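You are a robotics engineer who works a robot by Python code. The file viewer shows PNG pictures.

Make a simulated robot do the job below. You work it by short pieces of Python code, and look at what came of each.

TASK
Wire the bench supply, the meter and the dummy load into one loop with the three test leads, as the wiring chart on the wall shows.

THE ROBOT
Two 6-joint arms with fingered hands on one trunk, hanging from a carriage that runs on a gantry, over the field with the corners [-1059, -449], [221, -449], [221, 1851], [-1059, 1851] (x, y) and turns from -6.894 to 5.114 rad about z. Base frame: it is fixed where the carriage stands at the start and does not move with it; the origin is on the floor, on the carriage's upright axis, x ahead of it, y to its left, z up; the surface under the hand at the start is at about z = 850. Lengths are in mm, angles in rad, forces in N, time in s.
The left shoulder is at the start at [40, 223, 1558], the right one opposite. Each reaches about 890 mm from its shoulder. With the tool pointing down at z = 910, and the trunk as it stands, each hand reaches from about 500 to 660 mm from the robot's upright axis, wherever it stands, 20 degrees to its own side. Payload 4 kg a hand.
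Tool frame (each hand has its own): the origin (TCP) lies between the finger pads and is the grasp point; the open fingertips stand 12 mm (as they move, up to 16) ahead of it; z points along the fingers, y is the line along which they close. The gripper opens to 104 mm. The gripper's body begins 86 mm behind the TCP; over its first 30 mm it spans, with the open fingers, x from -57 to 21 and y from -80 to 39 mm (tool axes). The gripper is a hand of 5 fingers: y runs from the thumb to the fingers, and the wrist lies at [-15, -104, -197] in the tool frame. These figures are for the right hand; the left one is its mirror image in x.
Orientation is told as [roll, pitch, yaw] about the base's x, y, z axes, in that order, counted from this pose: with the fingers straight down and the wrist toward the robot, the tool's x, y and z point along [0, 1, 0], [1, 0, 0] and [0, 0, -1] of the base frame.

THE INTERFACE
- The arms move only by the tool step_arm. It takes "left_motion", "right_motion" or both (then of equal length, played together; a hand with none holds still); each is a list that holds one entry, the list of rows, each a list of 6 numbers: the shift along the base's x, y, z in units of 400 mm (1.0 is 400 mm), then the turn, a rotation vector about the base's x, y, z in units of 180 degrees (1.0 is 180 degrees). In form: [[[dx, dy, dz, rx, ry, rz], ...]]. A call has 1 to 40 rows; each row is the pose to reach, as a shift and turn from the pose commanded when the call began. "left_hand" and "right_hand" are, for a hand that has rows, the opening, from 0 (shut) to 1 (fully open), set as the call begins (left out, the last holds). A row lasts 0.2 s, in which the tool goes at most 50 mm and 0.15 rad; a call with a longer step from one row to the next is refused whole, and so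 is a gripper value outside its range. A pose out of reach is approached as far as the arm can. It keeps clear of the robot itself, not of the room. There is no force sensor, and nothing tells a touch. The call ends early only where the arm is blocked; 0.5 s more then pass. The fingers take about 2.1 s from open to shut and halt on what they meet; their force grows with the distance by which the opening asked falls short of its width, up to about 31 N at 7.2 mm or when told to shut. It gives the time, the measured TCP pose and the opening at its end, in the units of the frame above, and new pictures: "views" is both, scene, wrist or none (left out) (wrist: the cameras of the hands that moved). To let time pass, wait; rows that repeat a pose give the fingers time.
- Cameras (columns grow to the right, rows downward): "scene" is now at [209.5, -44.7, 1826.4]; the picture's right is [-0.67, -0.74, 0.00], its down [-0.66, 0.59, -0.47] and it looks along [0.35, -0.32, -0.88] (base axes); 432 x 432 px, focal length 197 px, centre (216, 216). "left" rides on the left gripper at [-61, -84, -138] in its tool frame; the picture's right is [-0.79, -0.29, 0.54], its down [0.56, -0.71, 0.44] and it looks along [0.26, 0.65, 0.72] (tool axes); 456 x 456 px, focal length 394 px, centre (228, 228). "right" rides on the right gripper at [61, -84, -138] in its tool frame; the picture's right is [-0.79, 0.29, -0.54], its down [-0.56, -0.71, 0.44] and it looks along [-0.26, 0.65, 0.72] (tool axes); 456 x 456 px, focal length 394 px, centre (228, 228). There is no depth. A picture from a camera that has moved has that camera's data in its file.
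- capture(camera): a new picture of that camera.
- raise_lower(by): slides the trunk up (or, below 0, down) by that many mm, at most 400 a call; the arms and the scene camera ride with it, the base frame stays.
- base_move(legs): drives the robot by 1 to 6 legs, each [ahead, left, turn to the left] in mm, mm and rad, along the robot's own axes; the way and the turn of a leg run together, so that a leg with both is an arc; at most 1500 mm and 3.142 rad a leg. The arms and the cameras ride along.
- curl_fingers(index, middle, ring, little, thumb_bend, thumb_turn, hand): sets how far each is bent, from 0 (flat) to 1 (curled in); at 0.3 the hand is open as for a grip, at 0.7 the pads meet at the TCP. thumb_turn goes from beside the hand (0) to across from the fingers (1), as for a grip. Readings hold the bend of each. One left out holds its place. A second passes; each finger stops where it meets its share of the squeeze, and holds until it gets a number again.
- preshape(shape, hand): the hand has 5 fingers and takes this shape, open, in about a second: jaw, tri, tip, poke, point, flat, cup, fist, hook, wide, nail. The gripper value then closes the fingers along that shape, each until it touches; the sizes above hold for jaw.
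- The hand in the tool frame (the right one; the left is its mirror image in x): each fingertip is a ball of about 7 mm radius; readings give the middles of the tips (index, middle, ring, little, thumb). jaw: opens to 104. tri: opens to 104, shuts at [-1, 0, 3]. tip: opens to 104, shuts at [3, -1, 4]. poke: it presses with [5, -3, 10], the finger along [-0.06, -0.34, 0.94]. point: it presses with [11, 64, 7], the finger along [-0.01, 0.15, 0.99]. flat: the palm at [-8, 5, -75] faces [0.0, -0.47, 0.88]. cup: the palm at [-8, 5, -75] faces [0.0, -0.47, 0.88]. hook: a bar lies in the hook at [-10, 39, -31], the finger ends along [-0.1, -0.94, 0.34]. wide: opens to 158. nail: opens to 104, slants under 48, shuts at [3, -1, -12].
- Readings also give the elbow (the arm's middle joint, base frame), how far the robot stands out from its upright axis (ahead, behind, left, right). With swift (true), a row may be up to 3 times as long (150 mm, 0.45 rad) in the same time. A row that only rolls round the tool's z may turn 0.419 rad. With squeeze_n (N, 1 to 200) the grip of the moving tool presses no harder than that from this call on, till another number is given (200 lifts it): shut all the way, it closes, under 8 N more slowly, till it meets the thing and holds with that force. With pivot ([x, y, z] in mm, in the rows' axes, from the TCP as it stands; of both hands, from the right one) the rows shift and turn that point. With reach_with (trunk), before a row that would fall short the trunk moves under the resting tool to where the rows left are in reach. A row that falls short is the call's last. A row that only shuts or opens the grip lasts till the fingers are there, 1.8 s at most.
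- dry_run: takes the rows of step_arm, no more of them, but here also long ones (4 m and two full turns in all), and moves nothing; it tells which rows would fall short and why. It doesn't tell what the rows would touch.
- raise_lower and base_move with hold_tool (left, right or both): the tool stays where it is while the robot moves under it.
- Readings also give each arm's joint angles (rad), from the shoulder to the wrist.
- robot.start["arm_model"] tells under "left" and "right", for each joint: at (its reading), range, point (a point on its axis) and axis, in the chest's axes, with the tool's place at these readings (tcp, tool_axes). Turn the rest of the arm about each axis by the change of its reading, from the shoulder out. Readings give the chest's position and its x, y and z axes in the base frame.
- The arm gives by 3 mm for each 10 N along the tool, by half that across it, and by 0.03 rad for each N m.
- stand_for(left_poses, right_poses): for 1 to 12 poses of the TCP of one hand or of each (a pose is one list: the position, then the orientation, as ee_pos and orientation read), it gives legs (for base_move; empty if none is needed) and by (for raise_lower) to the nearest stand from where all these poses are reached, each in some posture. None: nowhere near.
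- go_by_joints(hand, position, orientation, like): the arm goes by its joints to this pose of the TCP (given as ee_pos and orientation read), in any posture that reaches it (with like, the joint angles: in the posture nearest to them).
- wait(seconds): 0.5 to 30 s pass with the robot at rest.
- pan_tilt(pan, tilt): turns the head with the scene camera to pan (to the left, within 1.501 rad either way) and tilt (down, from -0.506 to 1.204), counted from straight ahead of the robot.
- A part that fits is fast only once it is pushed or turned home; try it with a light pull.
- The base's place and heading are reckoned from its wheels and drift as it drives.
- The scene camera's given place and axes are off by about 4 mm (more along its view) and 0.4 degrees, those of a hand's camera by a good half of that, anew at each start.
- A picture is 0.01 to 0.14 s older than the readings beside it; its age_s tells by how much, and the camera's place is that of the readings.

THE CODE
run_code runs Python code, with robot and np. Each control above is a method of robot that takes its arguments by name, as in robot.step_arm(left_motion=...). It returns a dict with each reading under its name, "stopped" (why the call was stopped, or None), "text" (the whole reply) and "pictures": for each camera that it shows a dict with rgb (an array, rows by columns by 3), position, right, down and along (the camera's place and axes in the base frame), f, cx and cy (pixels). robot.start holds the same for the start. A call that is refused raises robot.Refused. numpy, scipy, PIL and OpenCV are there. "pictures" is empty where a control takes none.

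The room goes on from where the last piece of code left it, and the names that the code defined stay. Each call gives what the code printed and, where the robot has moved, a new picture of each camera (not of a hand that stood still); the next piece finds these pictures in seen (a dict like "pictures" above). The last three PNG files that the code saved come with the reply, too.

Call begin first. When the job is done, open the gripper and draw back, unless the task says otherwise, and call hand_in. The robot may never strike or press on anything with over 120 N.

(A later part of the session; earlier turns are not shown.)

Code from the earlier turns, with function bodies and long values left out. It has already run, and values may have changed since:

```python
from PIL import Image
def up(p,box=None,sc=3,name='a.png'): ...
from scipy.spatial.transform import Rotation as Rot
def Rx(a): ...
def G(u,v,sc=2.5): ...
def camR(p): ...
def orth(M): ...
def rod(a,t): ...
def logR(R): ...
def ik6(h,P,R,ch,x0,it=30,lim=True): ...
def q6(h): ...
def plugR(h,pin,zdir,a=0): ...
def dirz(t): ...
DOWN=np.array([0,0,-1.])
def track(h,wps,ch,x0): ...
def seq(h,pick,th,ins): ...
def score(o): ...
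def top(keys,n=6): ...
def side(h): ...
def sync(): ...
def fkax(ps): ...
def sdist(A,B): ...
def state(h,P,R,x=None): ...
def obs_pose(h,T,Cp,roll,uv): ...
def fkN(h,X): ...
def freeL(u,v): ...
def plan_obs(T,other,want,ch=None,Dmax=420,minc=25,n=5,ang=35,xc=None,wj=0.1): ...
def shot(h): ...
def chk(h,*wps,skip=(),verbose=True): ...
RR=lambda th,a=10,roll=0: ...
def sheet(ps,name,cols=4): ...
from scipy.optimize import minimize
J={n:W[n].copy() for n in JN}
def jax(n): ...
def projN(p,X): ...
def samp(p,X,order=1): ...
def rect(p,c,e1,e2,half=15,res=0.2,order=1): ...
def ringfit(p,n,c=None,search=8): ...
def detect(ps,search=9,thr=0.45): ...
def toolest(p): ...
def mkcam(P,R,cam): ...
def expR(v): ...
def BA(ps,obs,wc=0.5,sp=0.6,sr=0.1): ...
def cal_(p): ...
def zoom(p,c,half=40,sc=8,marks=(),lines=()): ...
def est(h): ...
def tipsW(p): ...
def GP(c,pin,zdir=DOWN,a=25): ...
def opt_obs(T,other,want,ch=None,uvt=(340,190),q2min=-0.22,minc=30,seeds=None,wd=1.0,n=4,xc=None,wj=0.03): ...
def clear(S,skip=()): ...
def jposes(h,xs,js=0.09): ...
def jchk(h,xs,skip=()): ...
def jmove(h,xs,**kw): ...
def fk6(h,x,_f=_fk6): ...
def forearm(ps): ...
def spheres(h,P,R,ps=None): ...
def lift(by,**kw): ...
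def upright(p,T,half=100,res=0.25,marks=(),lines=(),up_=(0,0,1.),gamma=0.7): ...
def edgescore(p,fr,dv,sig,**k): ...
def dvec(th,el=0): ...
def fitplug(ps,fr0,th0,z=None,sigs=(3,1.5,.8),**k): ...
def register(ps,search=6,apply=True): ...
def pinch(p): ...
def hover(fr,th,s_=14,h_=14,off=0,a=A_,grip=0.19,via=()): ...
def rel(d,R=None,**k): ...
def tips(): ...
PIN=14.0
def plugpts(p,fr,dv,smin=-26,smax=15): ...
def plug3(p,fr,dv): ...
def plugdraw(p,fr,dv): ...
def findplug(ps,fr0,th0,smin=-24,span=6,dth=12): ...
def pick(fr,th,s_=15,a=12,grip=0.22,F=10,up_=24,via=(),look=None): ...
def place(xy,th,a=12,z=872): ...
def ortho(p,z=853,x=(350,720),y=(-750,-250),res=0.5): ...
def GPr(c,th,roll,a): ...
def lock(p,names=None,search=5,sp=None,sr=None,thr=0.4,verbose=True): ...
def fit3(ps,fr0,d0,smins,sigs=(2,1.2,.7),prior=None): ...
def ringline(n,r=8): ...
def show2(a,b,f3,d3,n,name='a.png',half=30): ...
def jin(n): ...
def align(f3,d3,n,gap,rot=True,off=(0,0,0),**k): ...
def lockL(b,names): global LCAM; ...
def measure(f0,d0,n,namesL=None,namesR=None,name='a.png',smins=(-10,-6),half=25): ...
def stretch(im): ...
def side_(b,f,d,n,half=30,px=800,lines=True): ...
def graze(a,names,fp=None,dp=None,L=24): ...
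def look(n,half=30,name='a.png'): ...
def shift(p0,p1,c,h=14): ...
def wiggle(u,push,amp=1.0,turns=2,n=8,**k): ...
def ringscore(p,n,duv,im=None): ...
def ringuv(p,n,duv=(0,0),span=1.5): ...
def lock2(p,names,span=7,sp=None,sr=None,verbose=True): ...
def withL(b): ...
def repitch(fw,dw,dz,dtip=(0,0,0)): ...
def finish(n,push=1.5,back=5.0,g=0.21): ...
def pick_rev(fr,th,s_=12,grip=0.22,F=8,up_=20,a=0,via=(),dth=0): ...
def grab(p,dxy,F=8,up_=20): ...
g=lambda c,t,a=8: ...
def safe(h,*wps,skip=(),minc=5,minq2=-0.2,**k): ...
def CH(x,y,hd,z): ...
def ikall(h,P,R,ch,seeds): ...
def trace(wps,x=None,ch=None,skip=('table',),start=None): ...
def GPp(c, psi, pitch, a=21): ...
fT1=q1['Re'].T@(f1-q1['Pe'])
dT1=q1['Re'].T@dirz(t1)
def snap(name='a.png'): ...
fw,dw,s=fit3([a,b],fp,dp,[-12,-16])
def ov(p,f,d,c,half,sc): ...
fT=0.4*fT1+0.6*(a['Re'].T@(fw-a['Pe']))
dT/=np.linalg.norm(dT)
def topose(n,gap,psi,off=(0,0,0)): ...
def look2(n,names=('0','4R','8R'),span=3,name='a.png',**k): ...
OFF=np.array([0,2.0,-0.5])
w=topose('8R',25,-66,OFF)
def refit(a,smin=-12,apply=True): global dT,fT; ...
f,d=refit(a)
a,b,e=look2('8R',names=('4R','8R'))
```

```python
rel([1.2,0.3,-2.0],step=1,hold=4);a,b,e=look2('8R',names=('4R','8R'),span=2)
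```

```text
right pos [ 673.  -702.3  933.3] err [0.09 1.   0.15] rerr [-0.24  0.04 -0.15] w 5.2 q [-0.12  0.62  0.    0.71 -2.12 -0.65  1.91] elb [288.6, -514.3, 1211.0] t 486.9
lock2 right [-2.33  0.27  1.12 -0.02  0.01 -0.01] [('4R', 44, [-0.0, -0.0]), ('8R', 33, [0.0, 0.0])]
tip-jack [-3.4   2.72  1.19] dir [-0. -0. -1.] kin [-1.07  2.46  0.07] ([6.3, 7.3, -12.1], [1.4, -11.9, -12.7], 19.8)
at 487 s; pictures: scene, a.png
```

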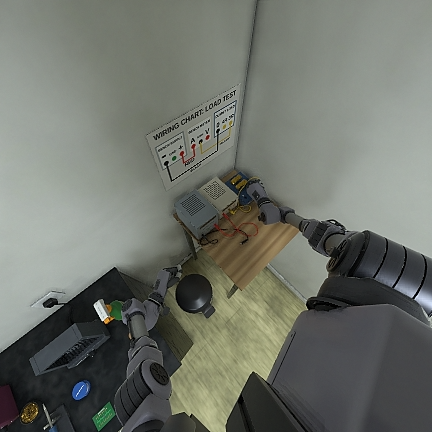

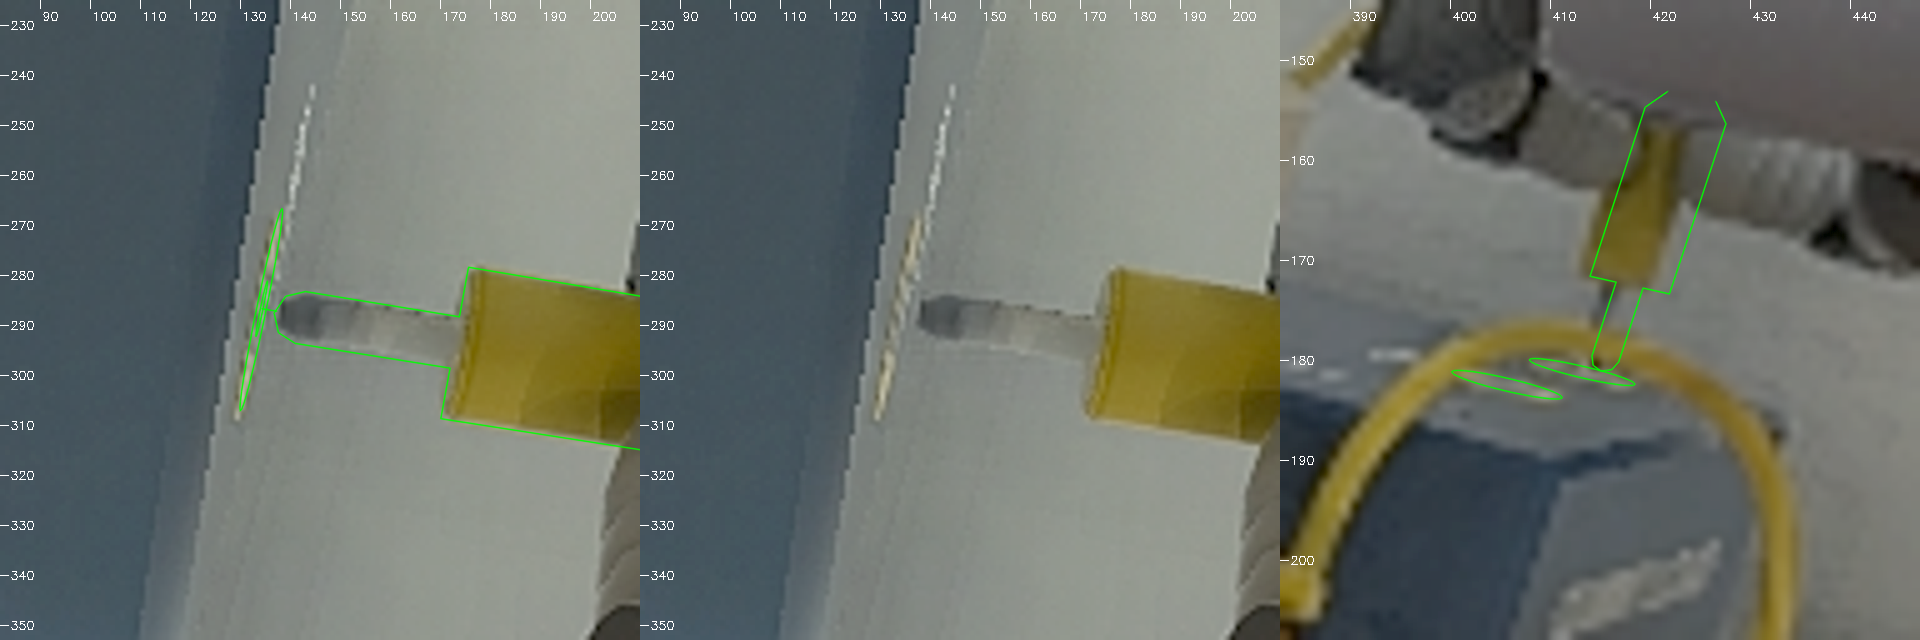

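```python
def look3(n,dl=(1.0,-1.5,1.1),name='a.png'):
    a=cal_(shot('right'));a['Pe']=a['Pe']+dl;a['position']=a['position']+dl;b=withL(shot('left'))
    fp=a['Pe']+a['Re']@fT;dp=a['Re']@dT;e=fp+PIN*dp-J[n];print('tip-jack',e,dp.round(3),tips())
    L=plugdraw(a,fp,dp)+[[projN(a,X) for X in ringline(n,8)]];Lb=plugdraw(b,fp,dp)+[[projN(b,X) for X in ringline(n,8)]]
    cb=projN(b,J[n]+[0,0,12])
    Image.fromarray(np.hstack([zoom(a,(185,292),64,5,lines=L),zoom(b,cb,20,16,lines=Lb),zoom(b,cb,20,16)])).save(name);return a,b,e
rel([0.4,-0.7,0],hold=2,quiet=True);rel([0,0,-5],step=1,hold=3);a,b,e=look3('8R')
```

```text
right pos [ 674.4 -703.1  928.3] err [1.09 0.9  0.15] rerr [-0.24  0.04 -0.15] w 4.4 q [-0.1   0.61  0.    0.67 -2.16 -0.66  1.94] elb [295.5, -514.2, 1208.4] t 489.5
tip-jack [ 0.82  0.71 -3.71] [-0. -0. -1.] ([6.3, 7.3, -12.1], [0.2, -12.6, -12.2], 20.8)
at 490 s; pictures: scene, right, a.png
```

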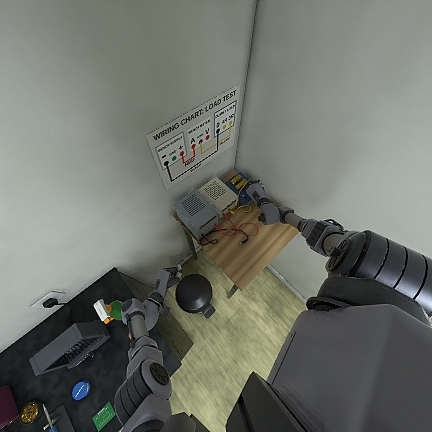

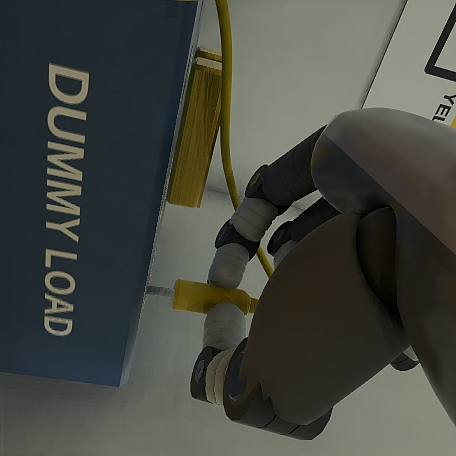

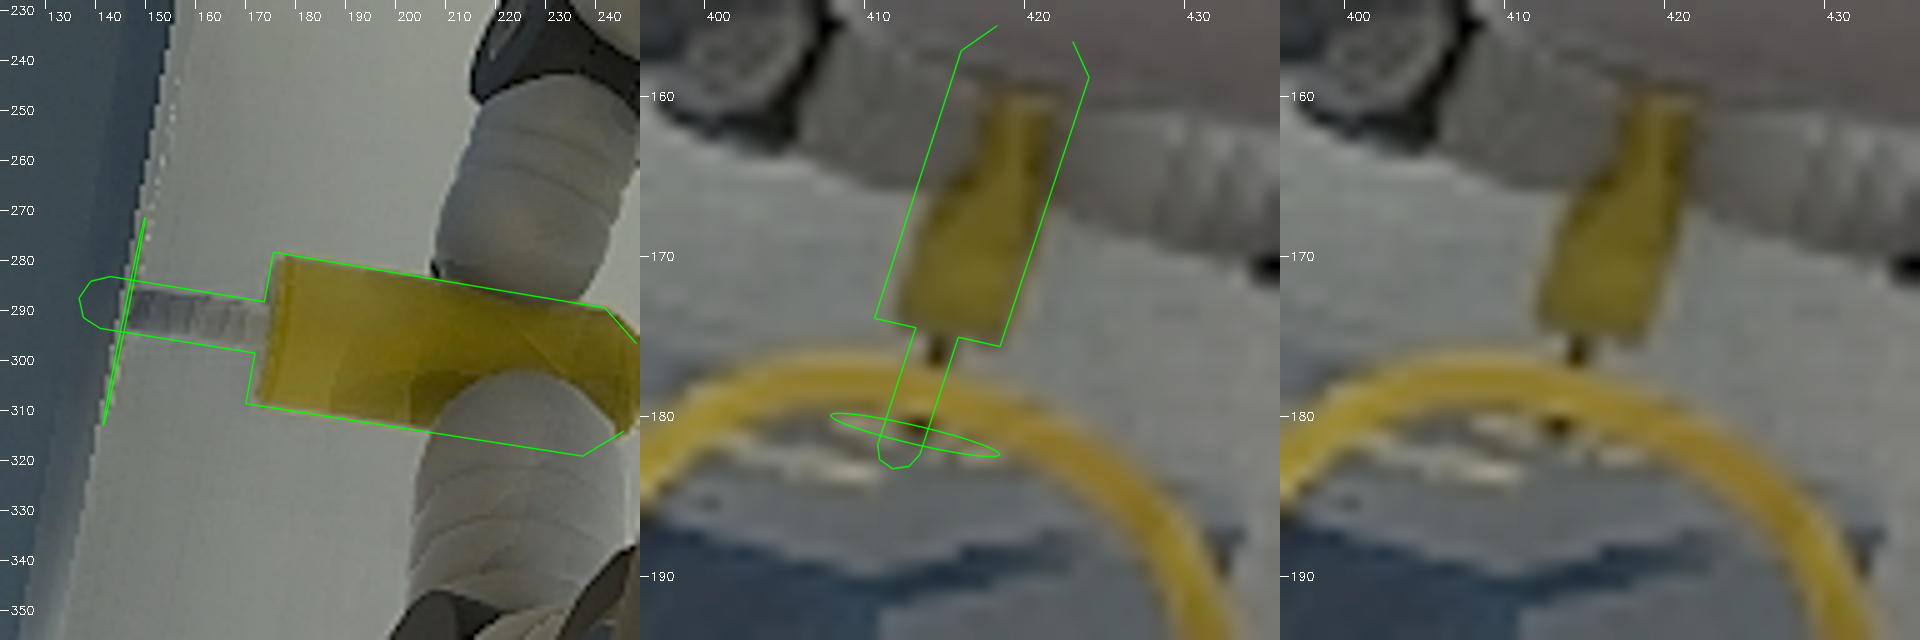

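```python
n='8R';u=jin(n);wiggle(u,5,0.8,turns=2,grip=0,squeeze_n=14);a,b,e=look3(n)
```

```text
right pos [ 673.9 -704.5  923.4] err [ 0.59 -0.5   0.25] rerr [-0.38  0.1  -0.07] w 4.4 q [-0.08  0.61  0.    0.64 -2.2  -0.67  1.97] elb [299.6, -512.2, 1211.4] t 493.4
tip-jack [ 1.14 -0.32 -8.46] [-0. -0. -1.] ([6.3, 7.3, -12.1], [0.2, -12.6, -12.2], 20.8)
at 493 s; pictures: scene, right, a.png
```

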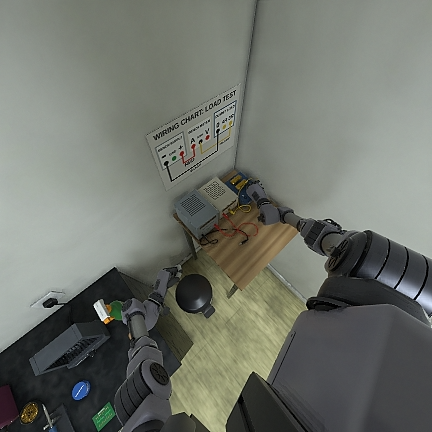

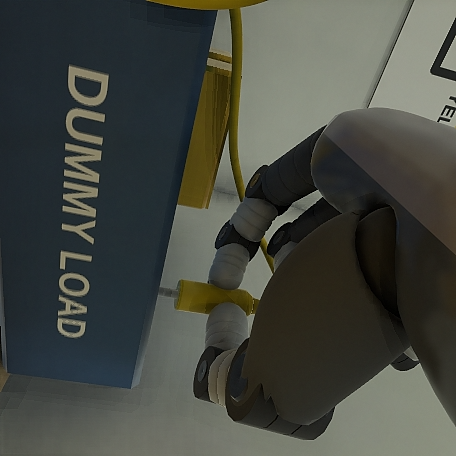

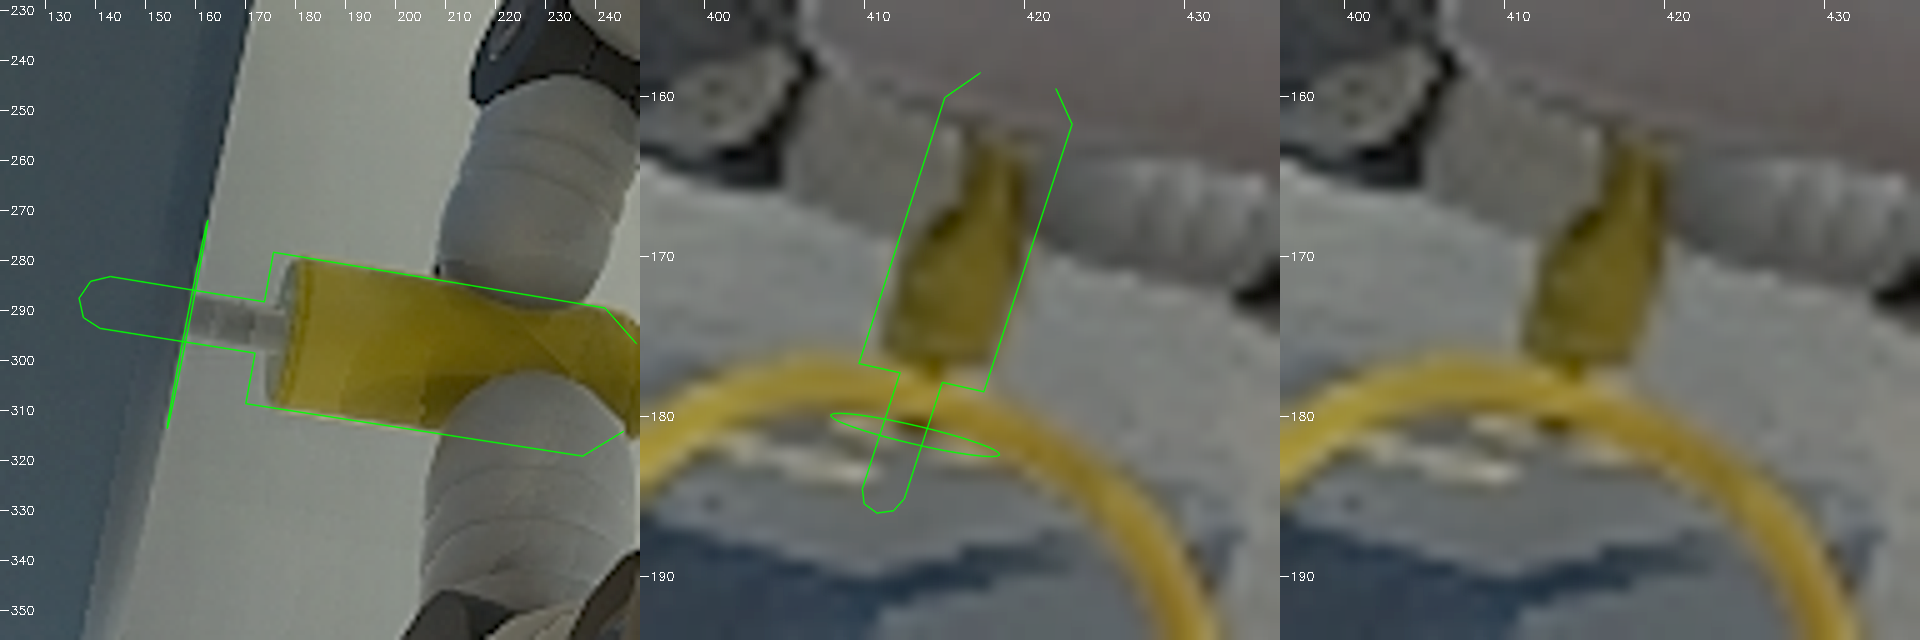

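```python
wiggle(u,5,0.9,turns=2);a,b,e=look3(n)
```

```text
right pos [ 675.8 -703.4  920.5] err [2.49 0.6  2.35] rerr [-0.34 -0.18 -0.02] w 5.7 q [-0.07  0.6   0.    0.61 -2.22 -0.68  1.99] elb [303.7, -508.0, 1208.0] t 497.3
tip-jack [  1.86   0.52 -11.47] [-0. -0. -1.] ([6.2, 5.5, -12.8], [-0.9, -11.7, -14.2], 18.7)
at 497 s; pictures: scene, a.png
```

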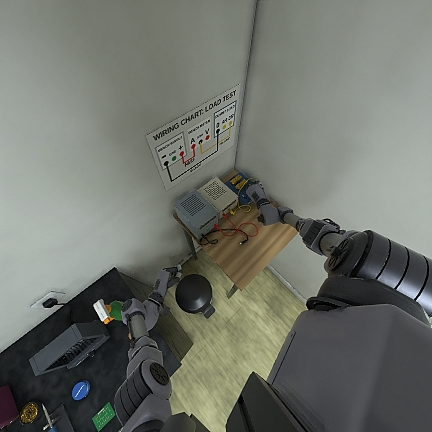

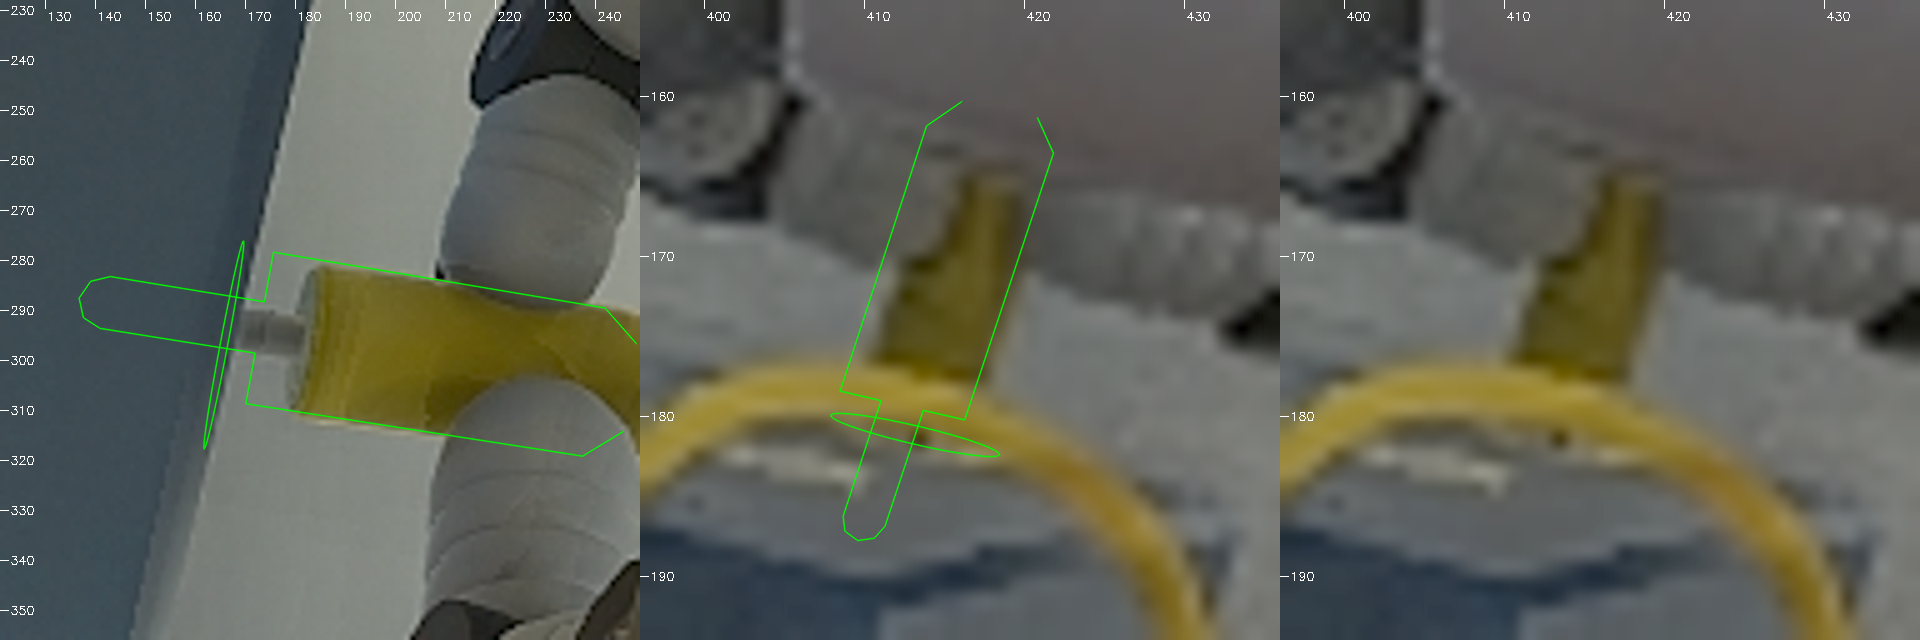

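```python
rel([-1.7,-0.4,0],hold=2,grip=0,squeeze_n=19,quiet=True);wiggle(u,3,1.1,turns=2);a,b,e=look3(n)
```

```text
right pos [ 674.6 -703.   918.1] err [2.99 1.4  2.95] rerr [ 0.15 -0.37 -0.04] w 4.0 q [-0.06  0.6   0.    0.59 -2.24 -0.68  2.02] elb [306.1, -507.3, 1206.6] t 501.9
tip-jack [  1.22   0.44 -14.84] [ 0.  0. -1.] ([6.3, 6.7, -12.1], [-2.8, -11.3, -13.7], 20.2)
at 502 s; pictures: scene, right, a.png
```

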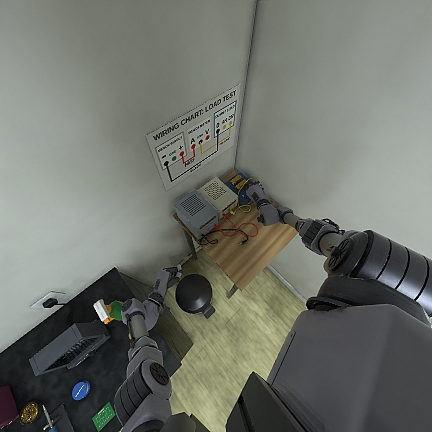

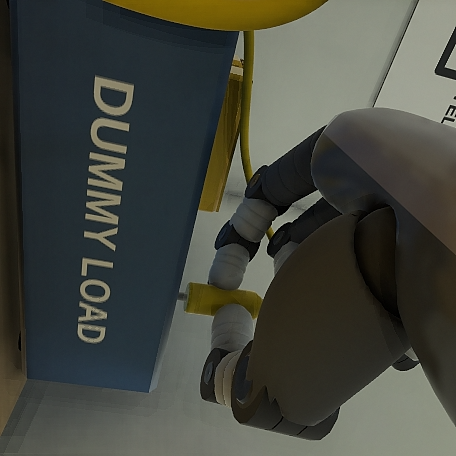

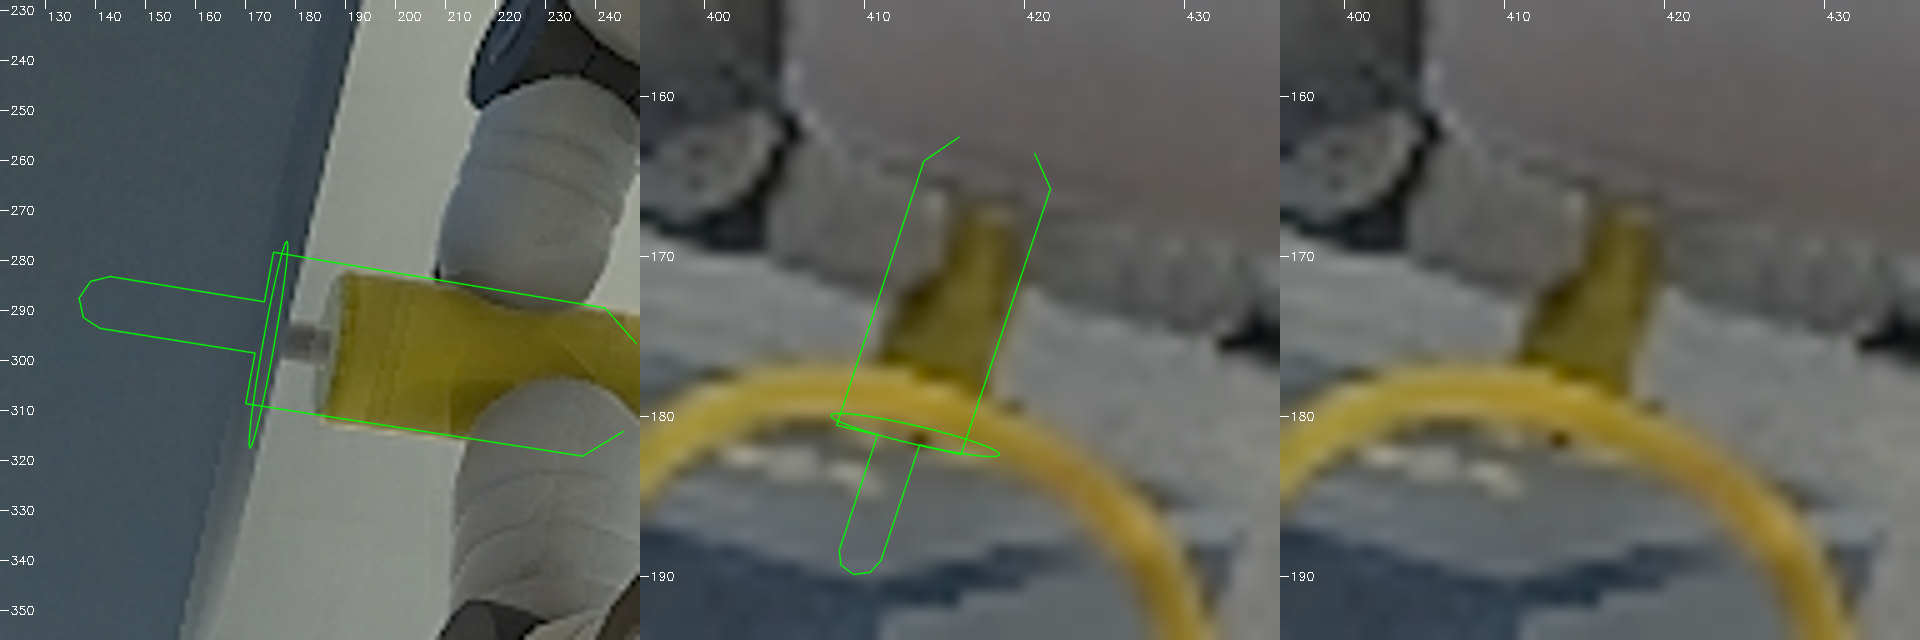

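```python
rel([0.6,0.2,3],step=1.5,hold=1,quiet=True);rel([0,0,0],grip=0.2,hold=3,quiet=True);rel([0,0,13.5],step=4,hold=3);a,b,e=look3(n);print(pinch(a))
```

```text
right pos [ 673.2 -703.6  931.6] err [ 0.99  0.6  -0.05] rerr [0.18 0.01 0.  ] w 22.0 q [-0.12  0.62  0.    0.69 -2.14 -0.65  1.93] elb [292.7, -520.5, 1210.8] t 506.1
tip-jack [-0.28 -0.09 -0.44] [-0.  0. -1.] ([7.0, 17.1, -11.8], [0.9, -19.0, -12.1], 36.6)
[ 668.33 -694.46  932.09]
at 506 s; pictures: scene, right, a.png
```

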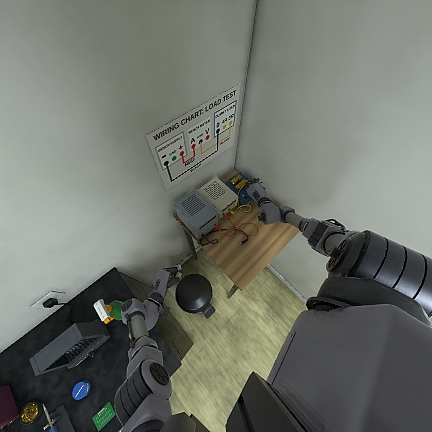

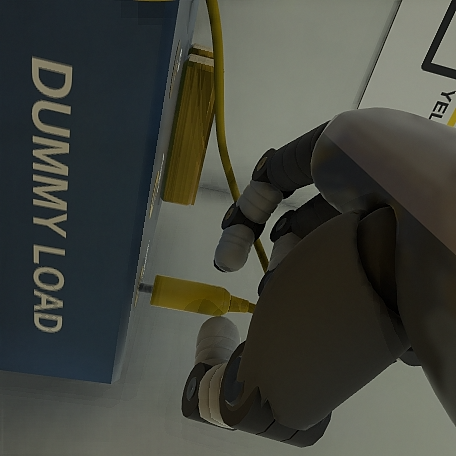

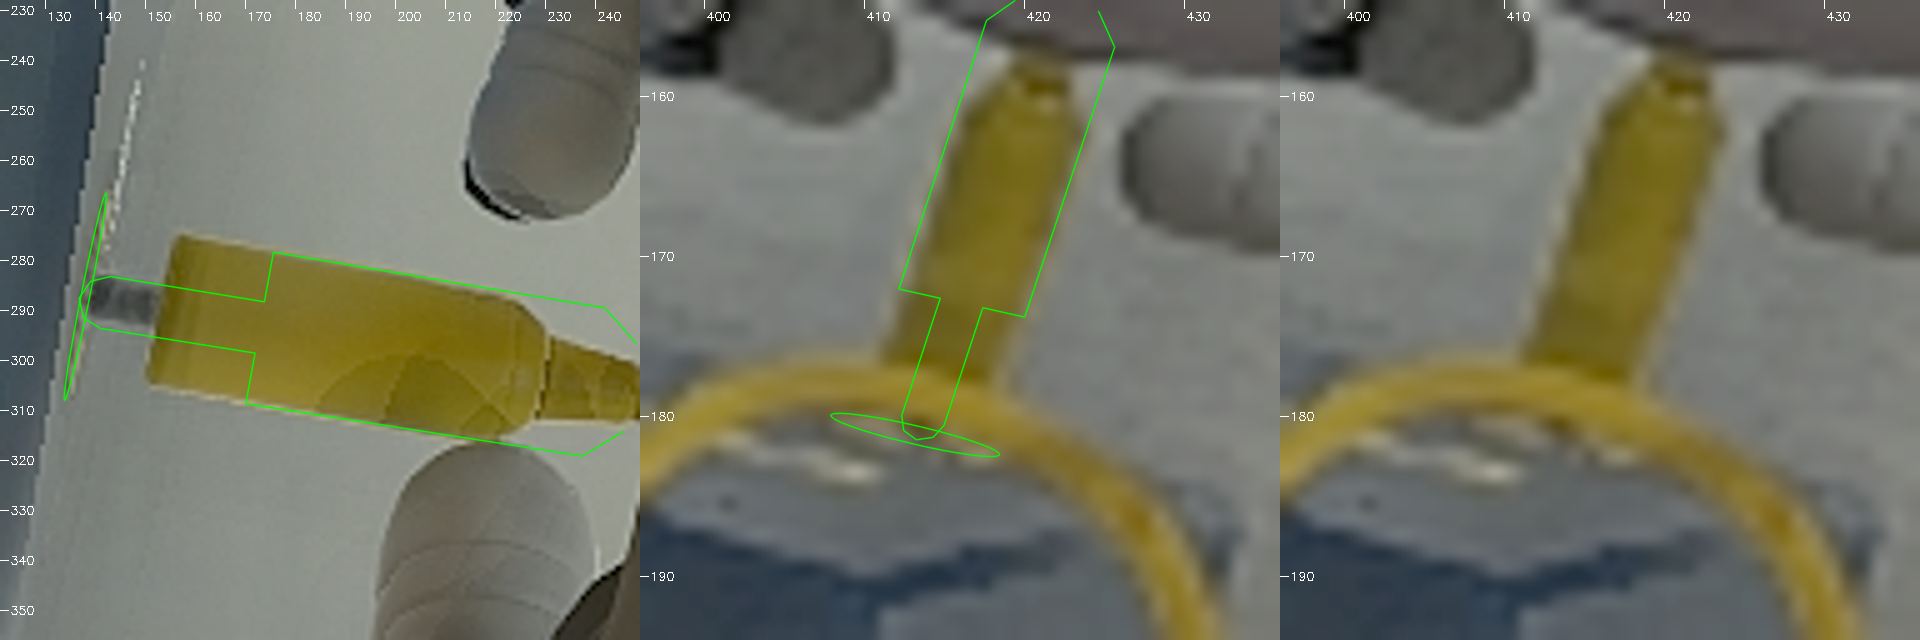

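```python
rel([-0.4,-0.2,2.0],step=2,hold=1,quiet=True);rel([0,0,0],grip=0,squeeze_n=8,hold=2,quiet=True);rel([0,0,0],grip=0,squeeze_n=18,hold=2,quiet=True);a,b,e=look3(n,name='b.png')
wiggle(u,6,0.9,turns=2);a,b,e=look3(n)
```

```text
tip-jack [-0.79  0.04  1.04] [-0.  0. -1.] ([6.2, 5.9, -11.8], [-1.2, -12.2, -13.8], 19.7)
right pos [ 674.  -703.9  931.1] err [2.19 0.5  3.45] rerr [ 0.11 -0.26  0.02] w 2.9 q [-0.11  0.62  0.    0.69 -2.15 -0.65  1.94] elb [291.4, -516.9, 1210.4] t 513.7
tip-jack [ 0.51 -0.08 -1.55] [-0.  0. -1.] ([6.2, 5.9, -11.8], [-1.2, -12.2, -13.8], 19.7)
at 514 s; pictures: scene, right, b.png, a.png
```

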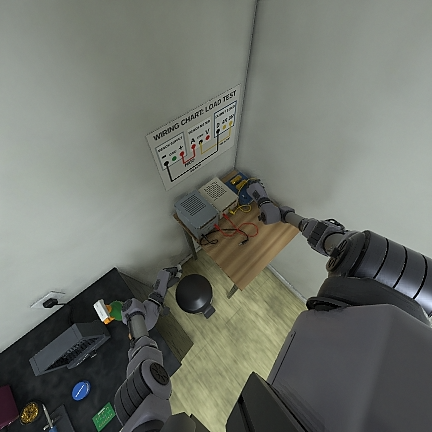

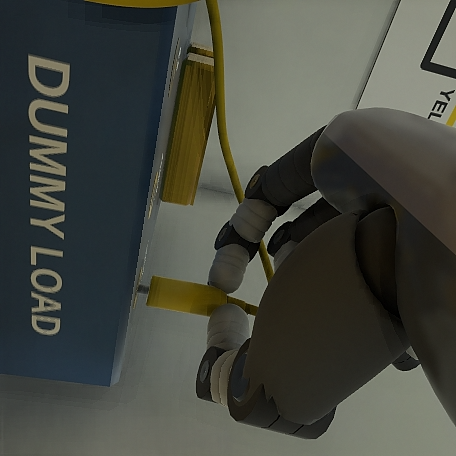

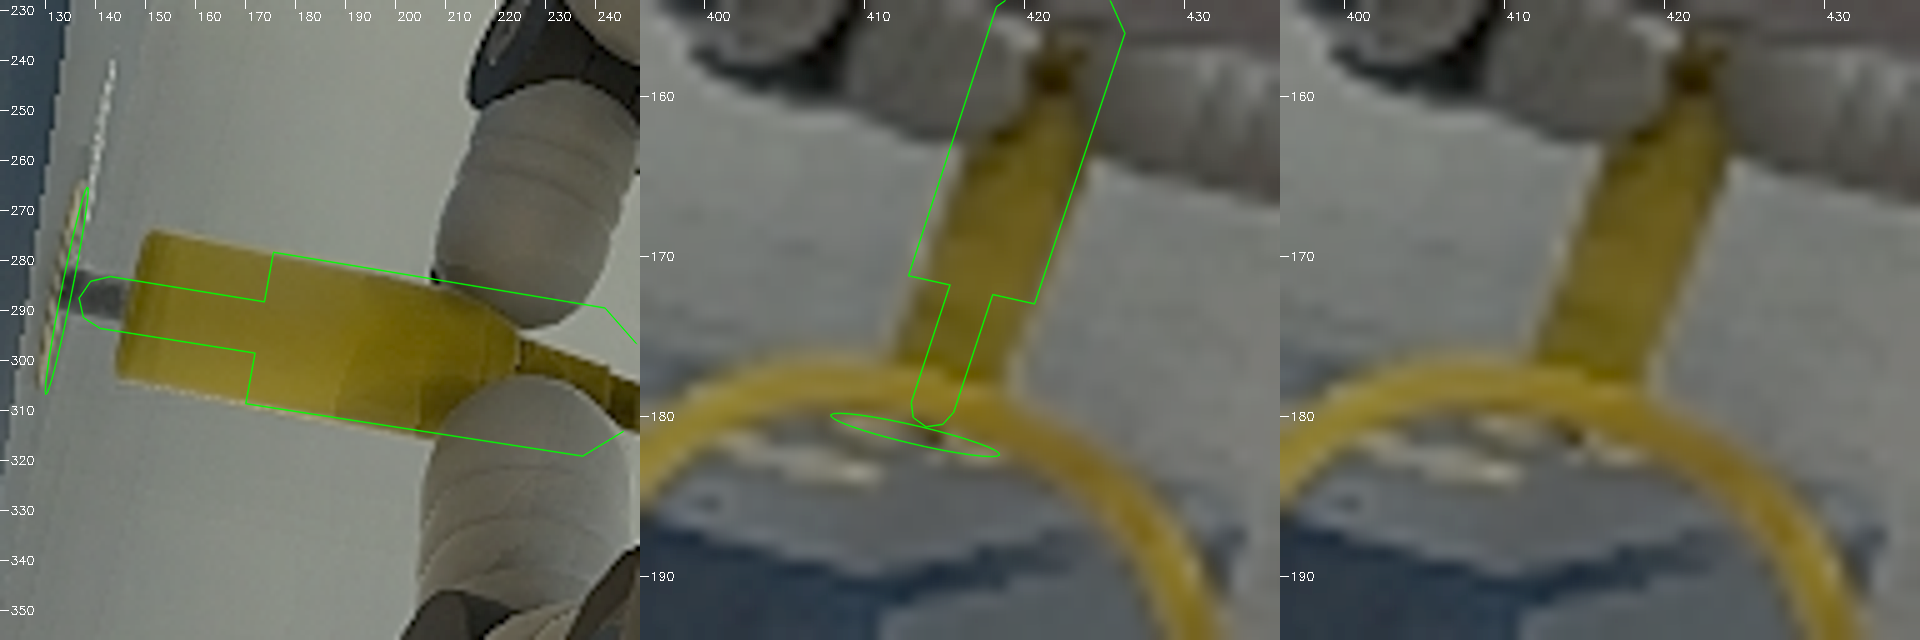

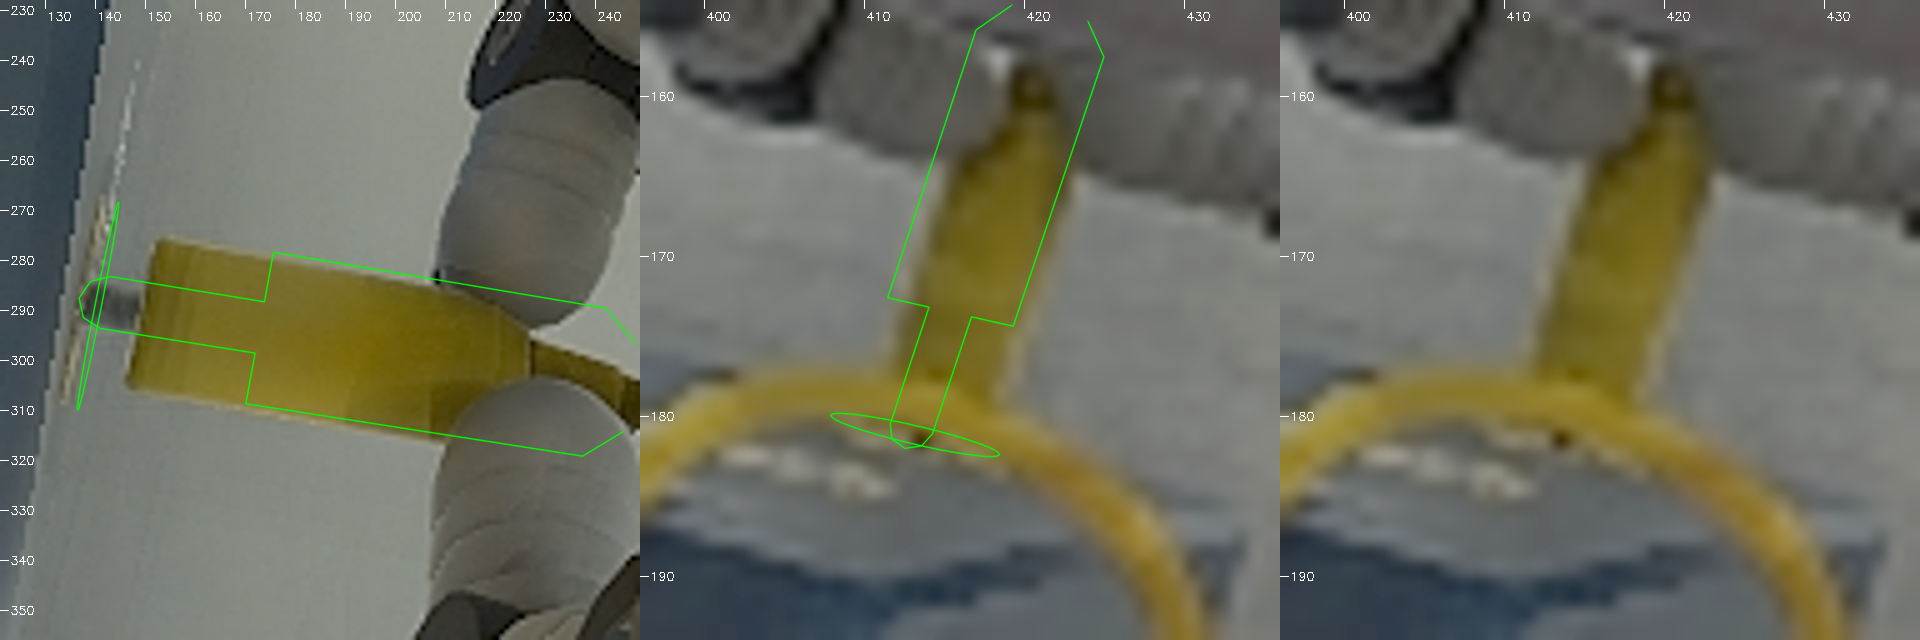

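```python
rel([-0.5,0,0],quiet=True);wiggle(u,4,1.0,turns=2,grip=0,squeeze_n=22);a,b,e=look3(n)
```

```text
right pos [ 673.7 -704.8  926.9] err [ 2.39 -0.4   3.25] rerr [ 0.05 -0.28  0.  ] w 1.8 q [-0.1   0.61  0.    0.66 -2.18 -0.66  1.97] elb [297.3, -512.6, 1211.7] t 518.1
tip-jack [ 0.38 -0.74 -5.68] [-0.  0. -1.] ([6.3, 7.0, -11.3], [-0.8, -10.4, -12.8], 18.9)
at 518 s; pictures: scene, right, a.png
```

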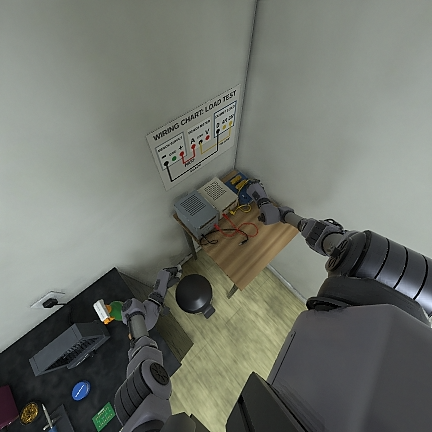

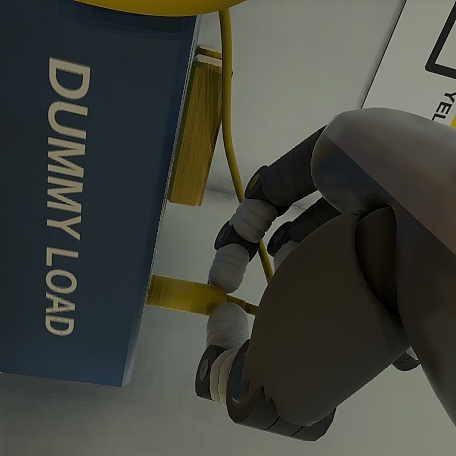

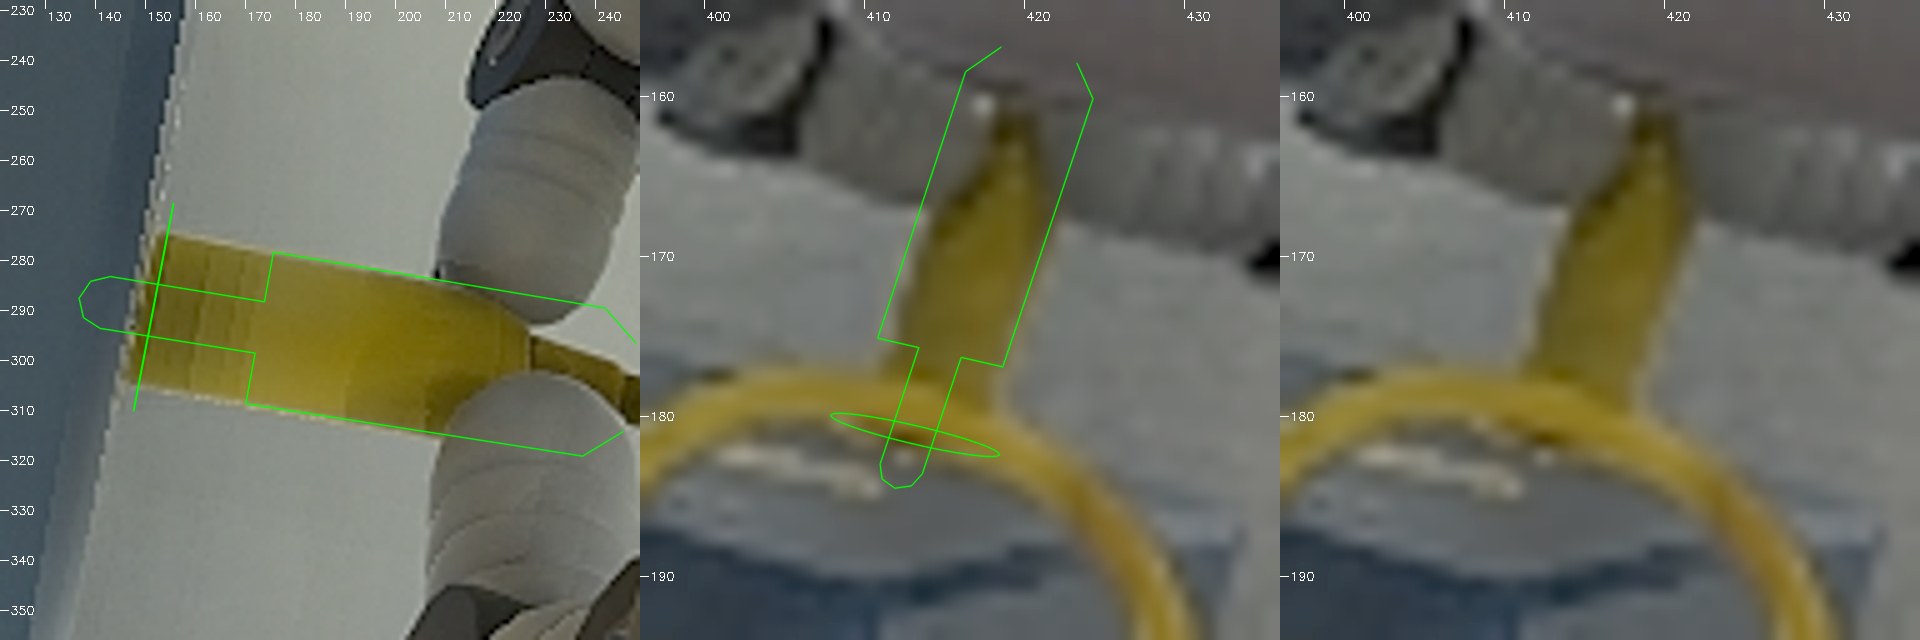

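```python
wiggle(u,1.5,0.6,turns=1);rel([1,0,5],step=1.5,hold=1);rel([0,0,0],grip=0.22,hold=3,quiet=True)
rel([0,0,4],step=4,hold=2,quiet=True);a,b,e=look3(n)
rel(np.r_[dirz(125)[:2]*30,12],step=6,hold=2);a=cal_(shot('right'));snap('b.png')
```

```text
right pos [ 675.1 -704.   926.4] err [3.79 0.4  4.25] rerr [-0.01 -0.43 -0.14] w 2.8 q [-0.09  0.61  0.    0.65 -2.18 -0.67  1.97] elb [294.7, -512.8, 1206.3] t 520.4
right pos [ 673.8 -702.7  927.3] err [1.49 1.7  0.15] rerr [ 0.26 -0.03  0.02] w 2.6 q [-0.1   0.61  0.    0.67 -2.17 -0.65  1.96] elb [291.5, -513.3, 1207.5] t 521.5
tip-jack [-0.19 -0.2  -0.81] [-0.  0. -1.] ([8.0, 18.3, -12.0], [0.9, -18.9, -12.9], 37.9)
right pos [ 654.7 -679.8  942.6] err [-0.41  0.02 -0.55] rerr [ 0.11  0.04 -0.01] w 24.1 q [-0.24  0.6   0.    0.89 -1.96 -0.66  1.75] elb [257.5, -519.6, 1209.7] t 525.5
at 526 s; pictures: scene, right, a.png, b.png
```

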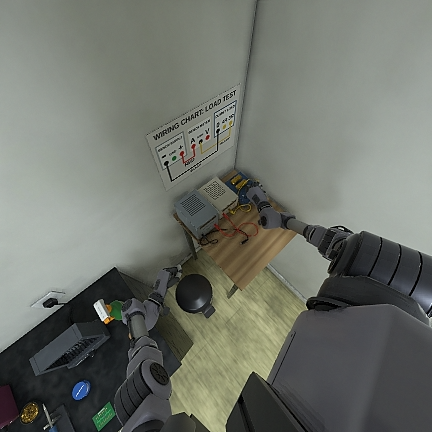

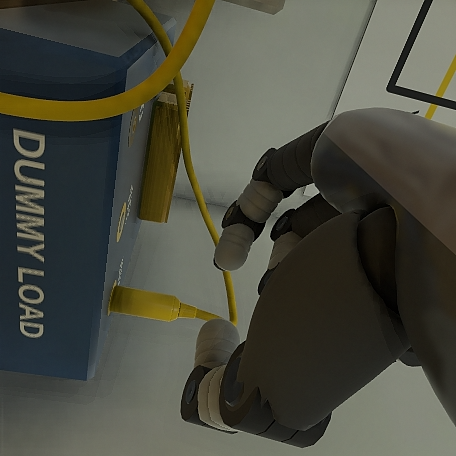

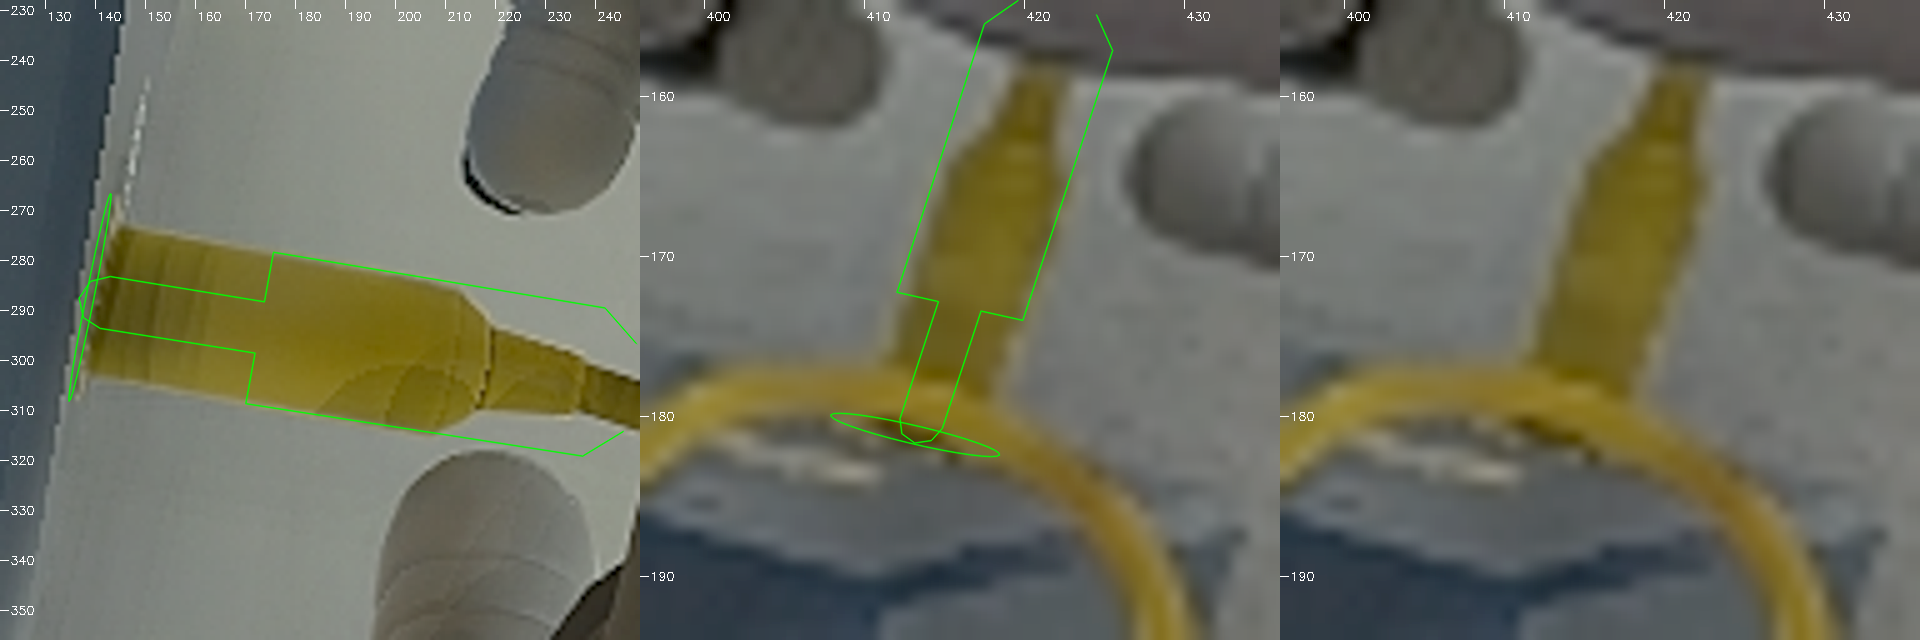

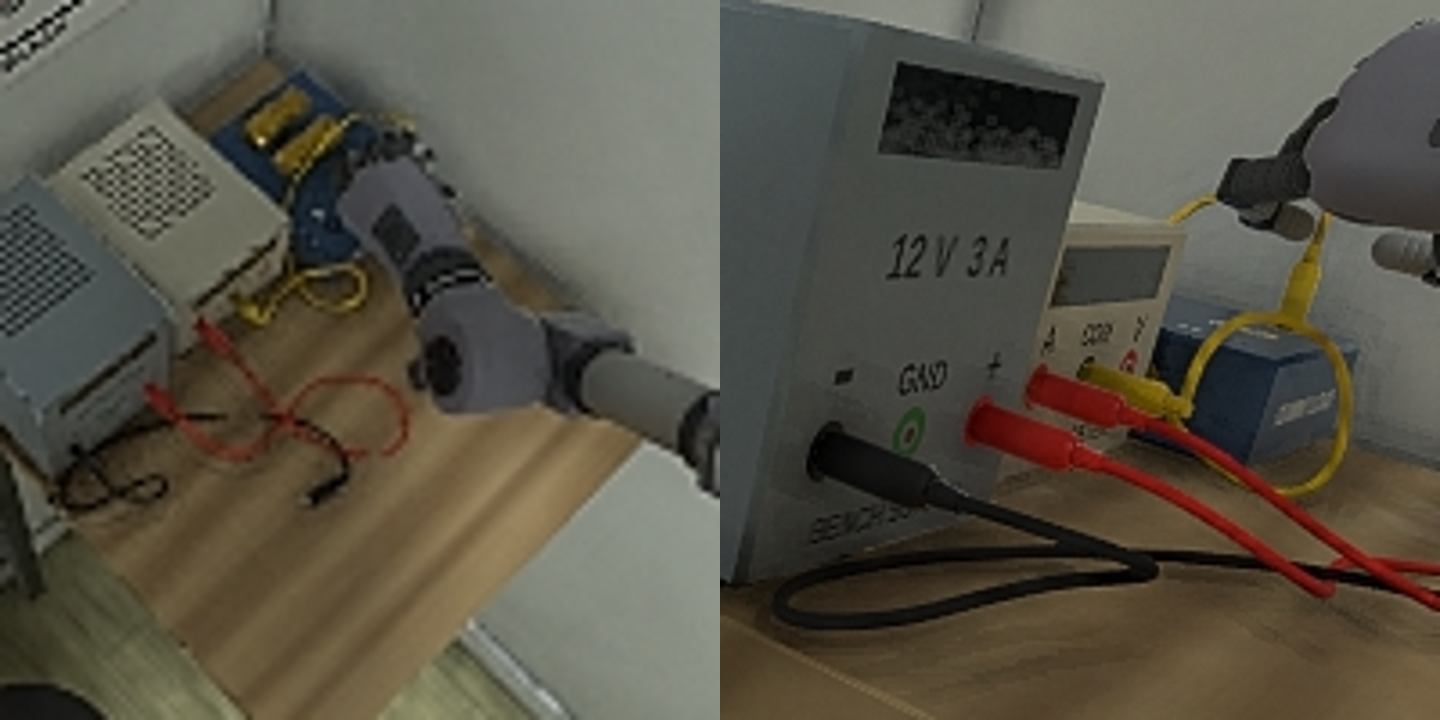

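```python
W=[GPp([635,-665,990],-70,90),GPp([600,-630,1000],-80,60),GPp([590,-580,1000],-90,30),GP([590,-560,1000],dirz(60),DOWN,21)]
trace(W);safe('right',*W[:2],step=20,rstep=0.08,hold=2,quiet=True);p1=cal_(shot('right'))
safe('right',*W[2:],step=20,rstep=0.08,hold=2);p2=cal_(shot('right'));snap('b.png')
Image.fromarray(np.hstack([up(p,(0,0,456,456),2,'a.png') if False else np.asarray(Image.fromarray(np.asarray(p['rgb'])).resize((800,800),Image.BICUBIC)) for p in(p1,p2)])).save('a.png')
```

```text
[ 640. -678.  989.] [-0.39  0.64  1.18 -1.54 -0.69  1.38] m 0.76 dq 0.11 (38.673, 'load', 7) elb [ 219. -538. 1227.] oth 373
[ 602. -641.  993.] [-0.57  0.73  1.63 -0.6  -0.75  0.98] m 0.58 dq 0.1 (65.857, 'wally', 0) elb [ 188. -569. 1261.] oth 365
[ 590. -586.  988.] [-0.67  0.9   1.83 -0.05 -0.74  1.16] m 0.48 dq 0.07 (75.122, 'wally', 8) elb [ 199. -607. 1307.] oth 367
[ 591. -560.  986.] [-0.75  0.94  1.82 -0.01 -0.61  1.92] m 0.4 dq 0.06 (65.023, 'wally', 8) elb [ 195. -617. 1324.] oth 392
chk (50.311, 'load', 7) margin 0.58 other 365 q2min 0.62 [-0.57  0.73  1.63 -0.6  -0.75  0.98]
chk (65.024, 'wally', 8) margin 0.4 other 361 q2min 0.75 [-0.75  0.94  1.82 -0.01 -0.61  1.92]
right pos [ 591.2 -559.1  986.1] err [ 0.52  0.52 -0.24] rerr [ 0.16  0.02 -0.02] w 24.1 q [-0.76  0.95  0.    1.82 -0.01 -0.61  1.93] elb [196.9, -617.4, 1324.5] t 532.2
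at 532 s; pictures: scene, right, b.png, a.png
```

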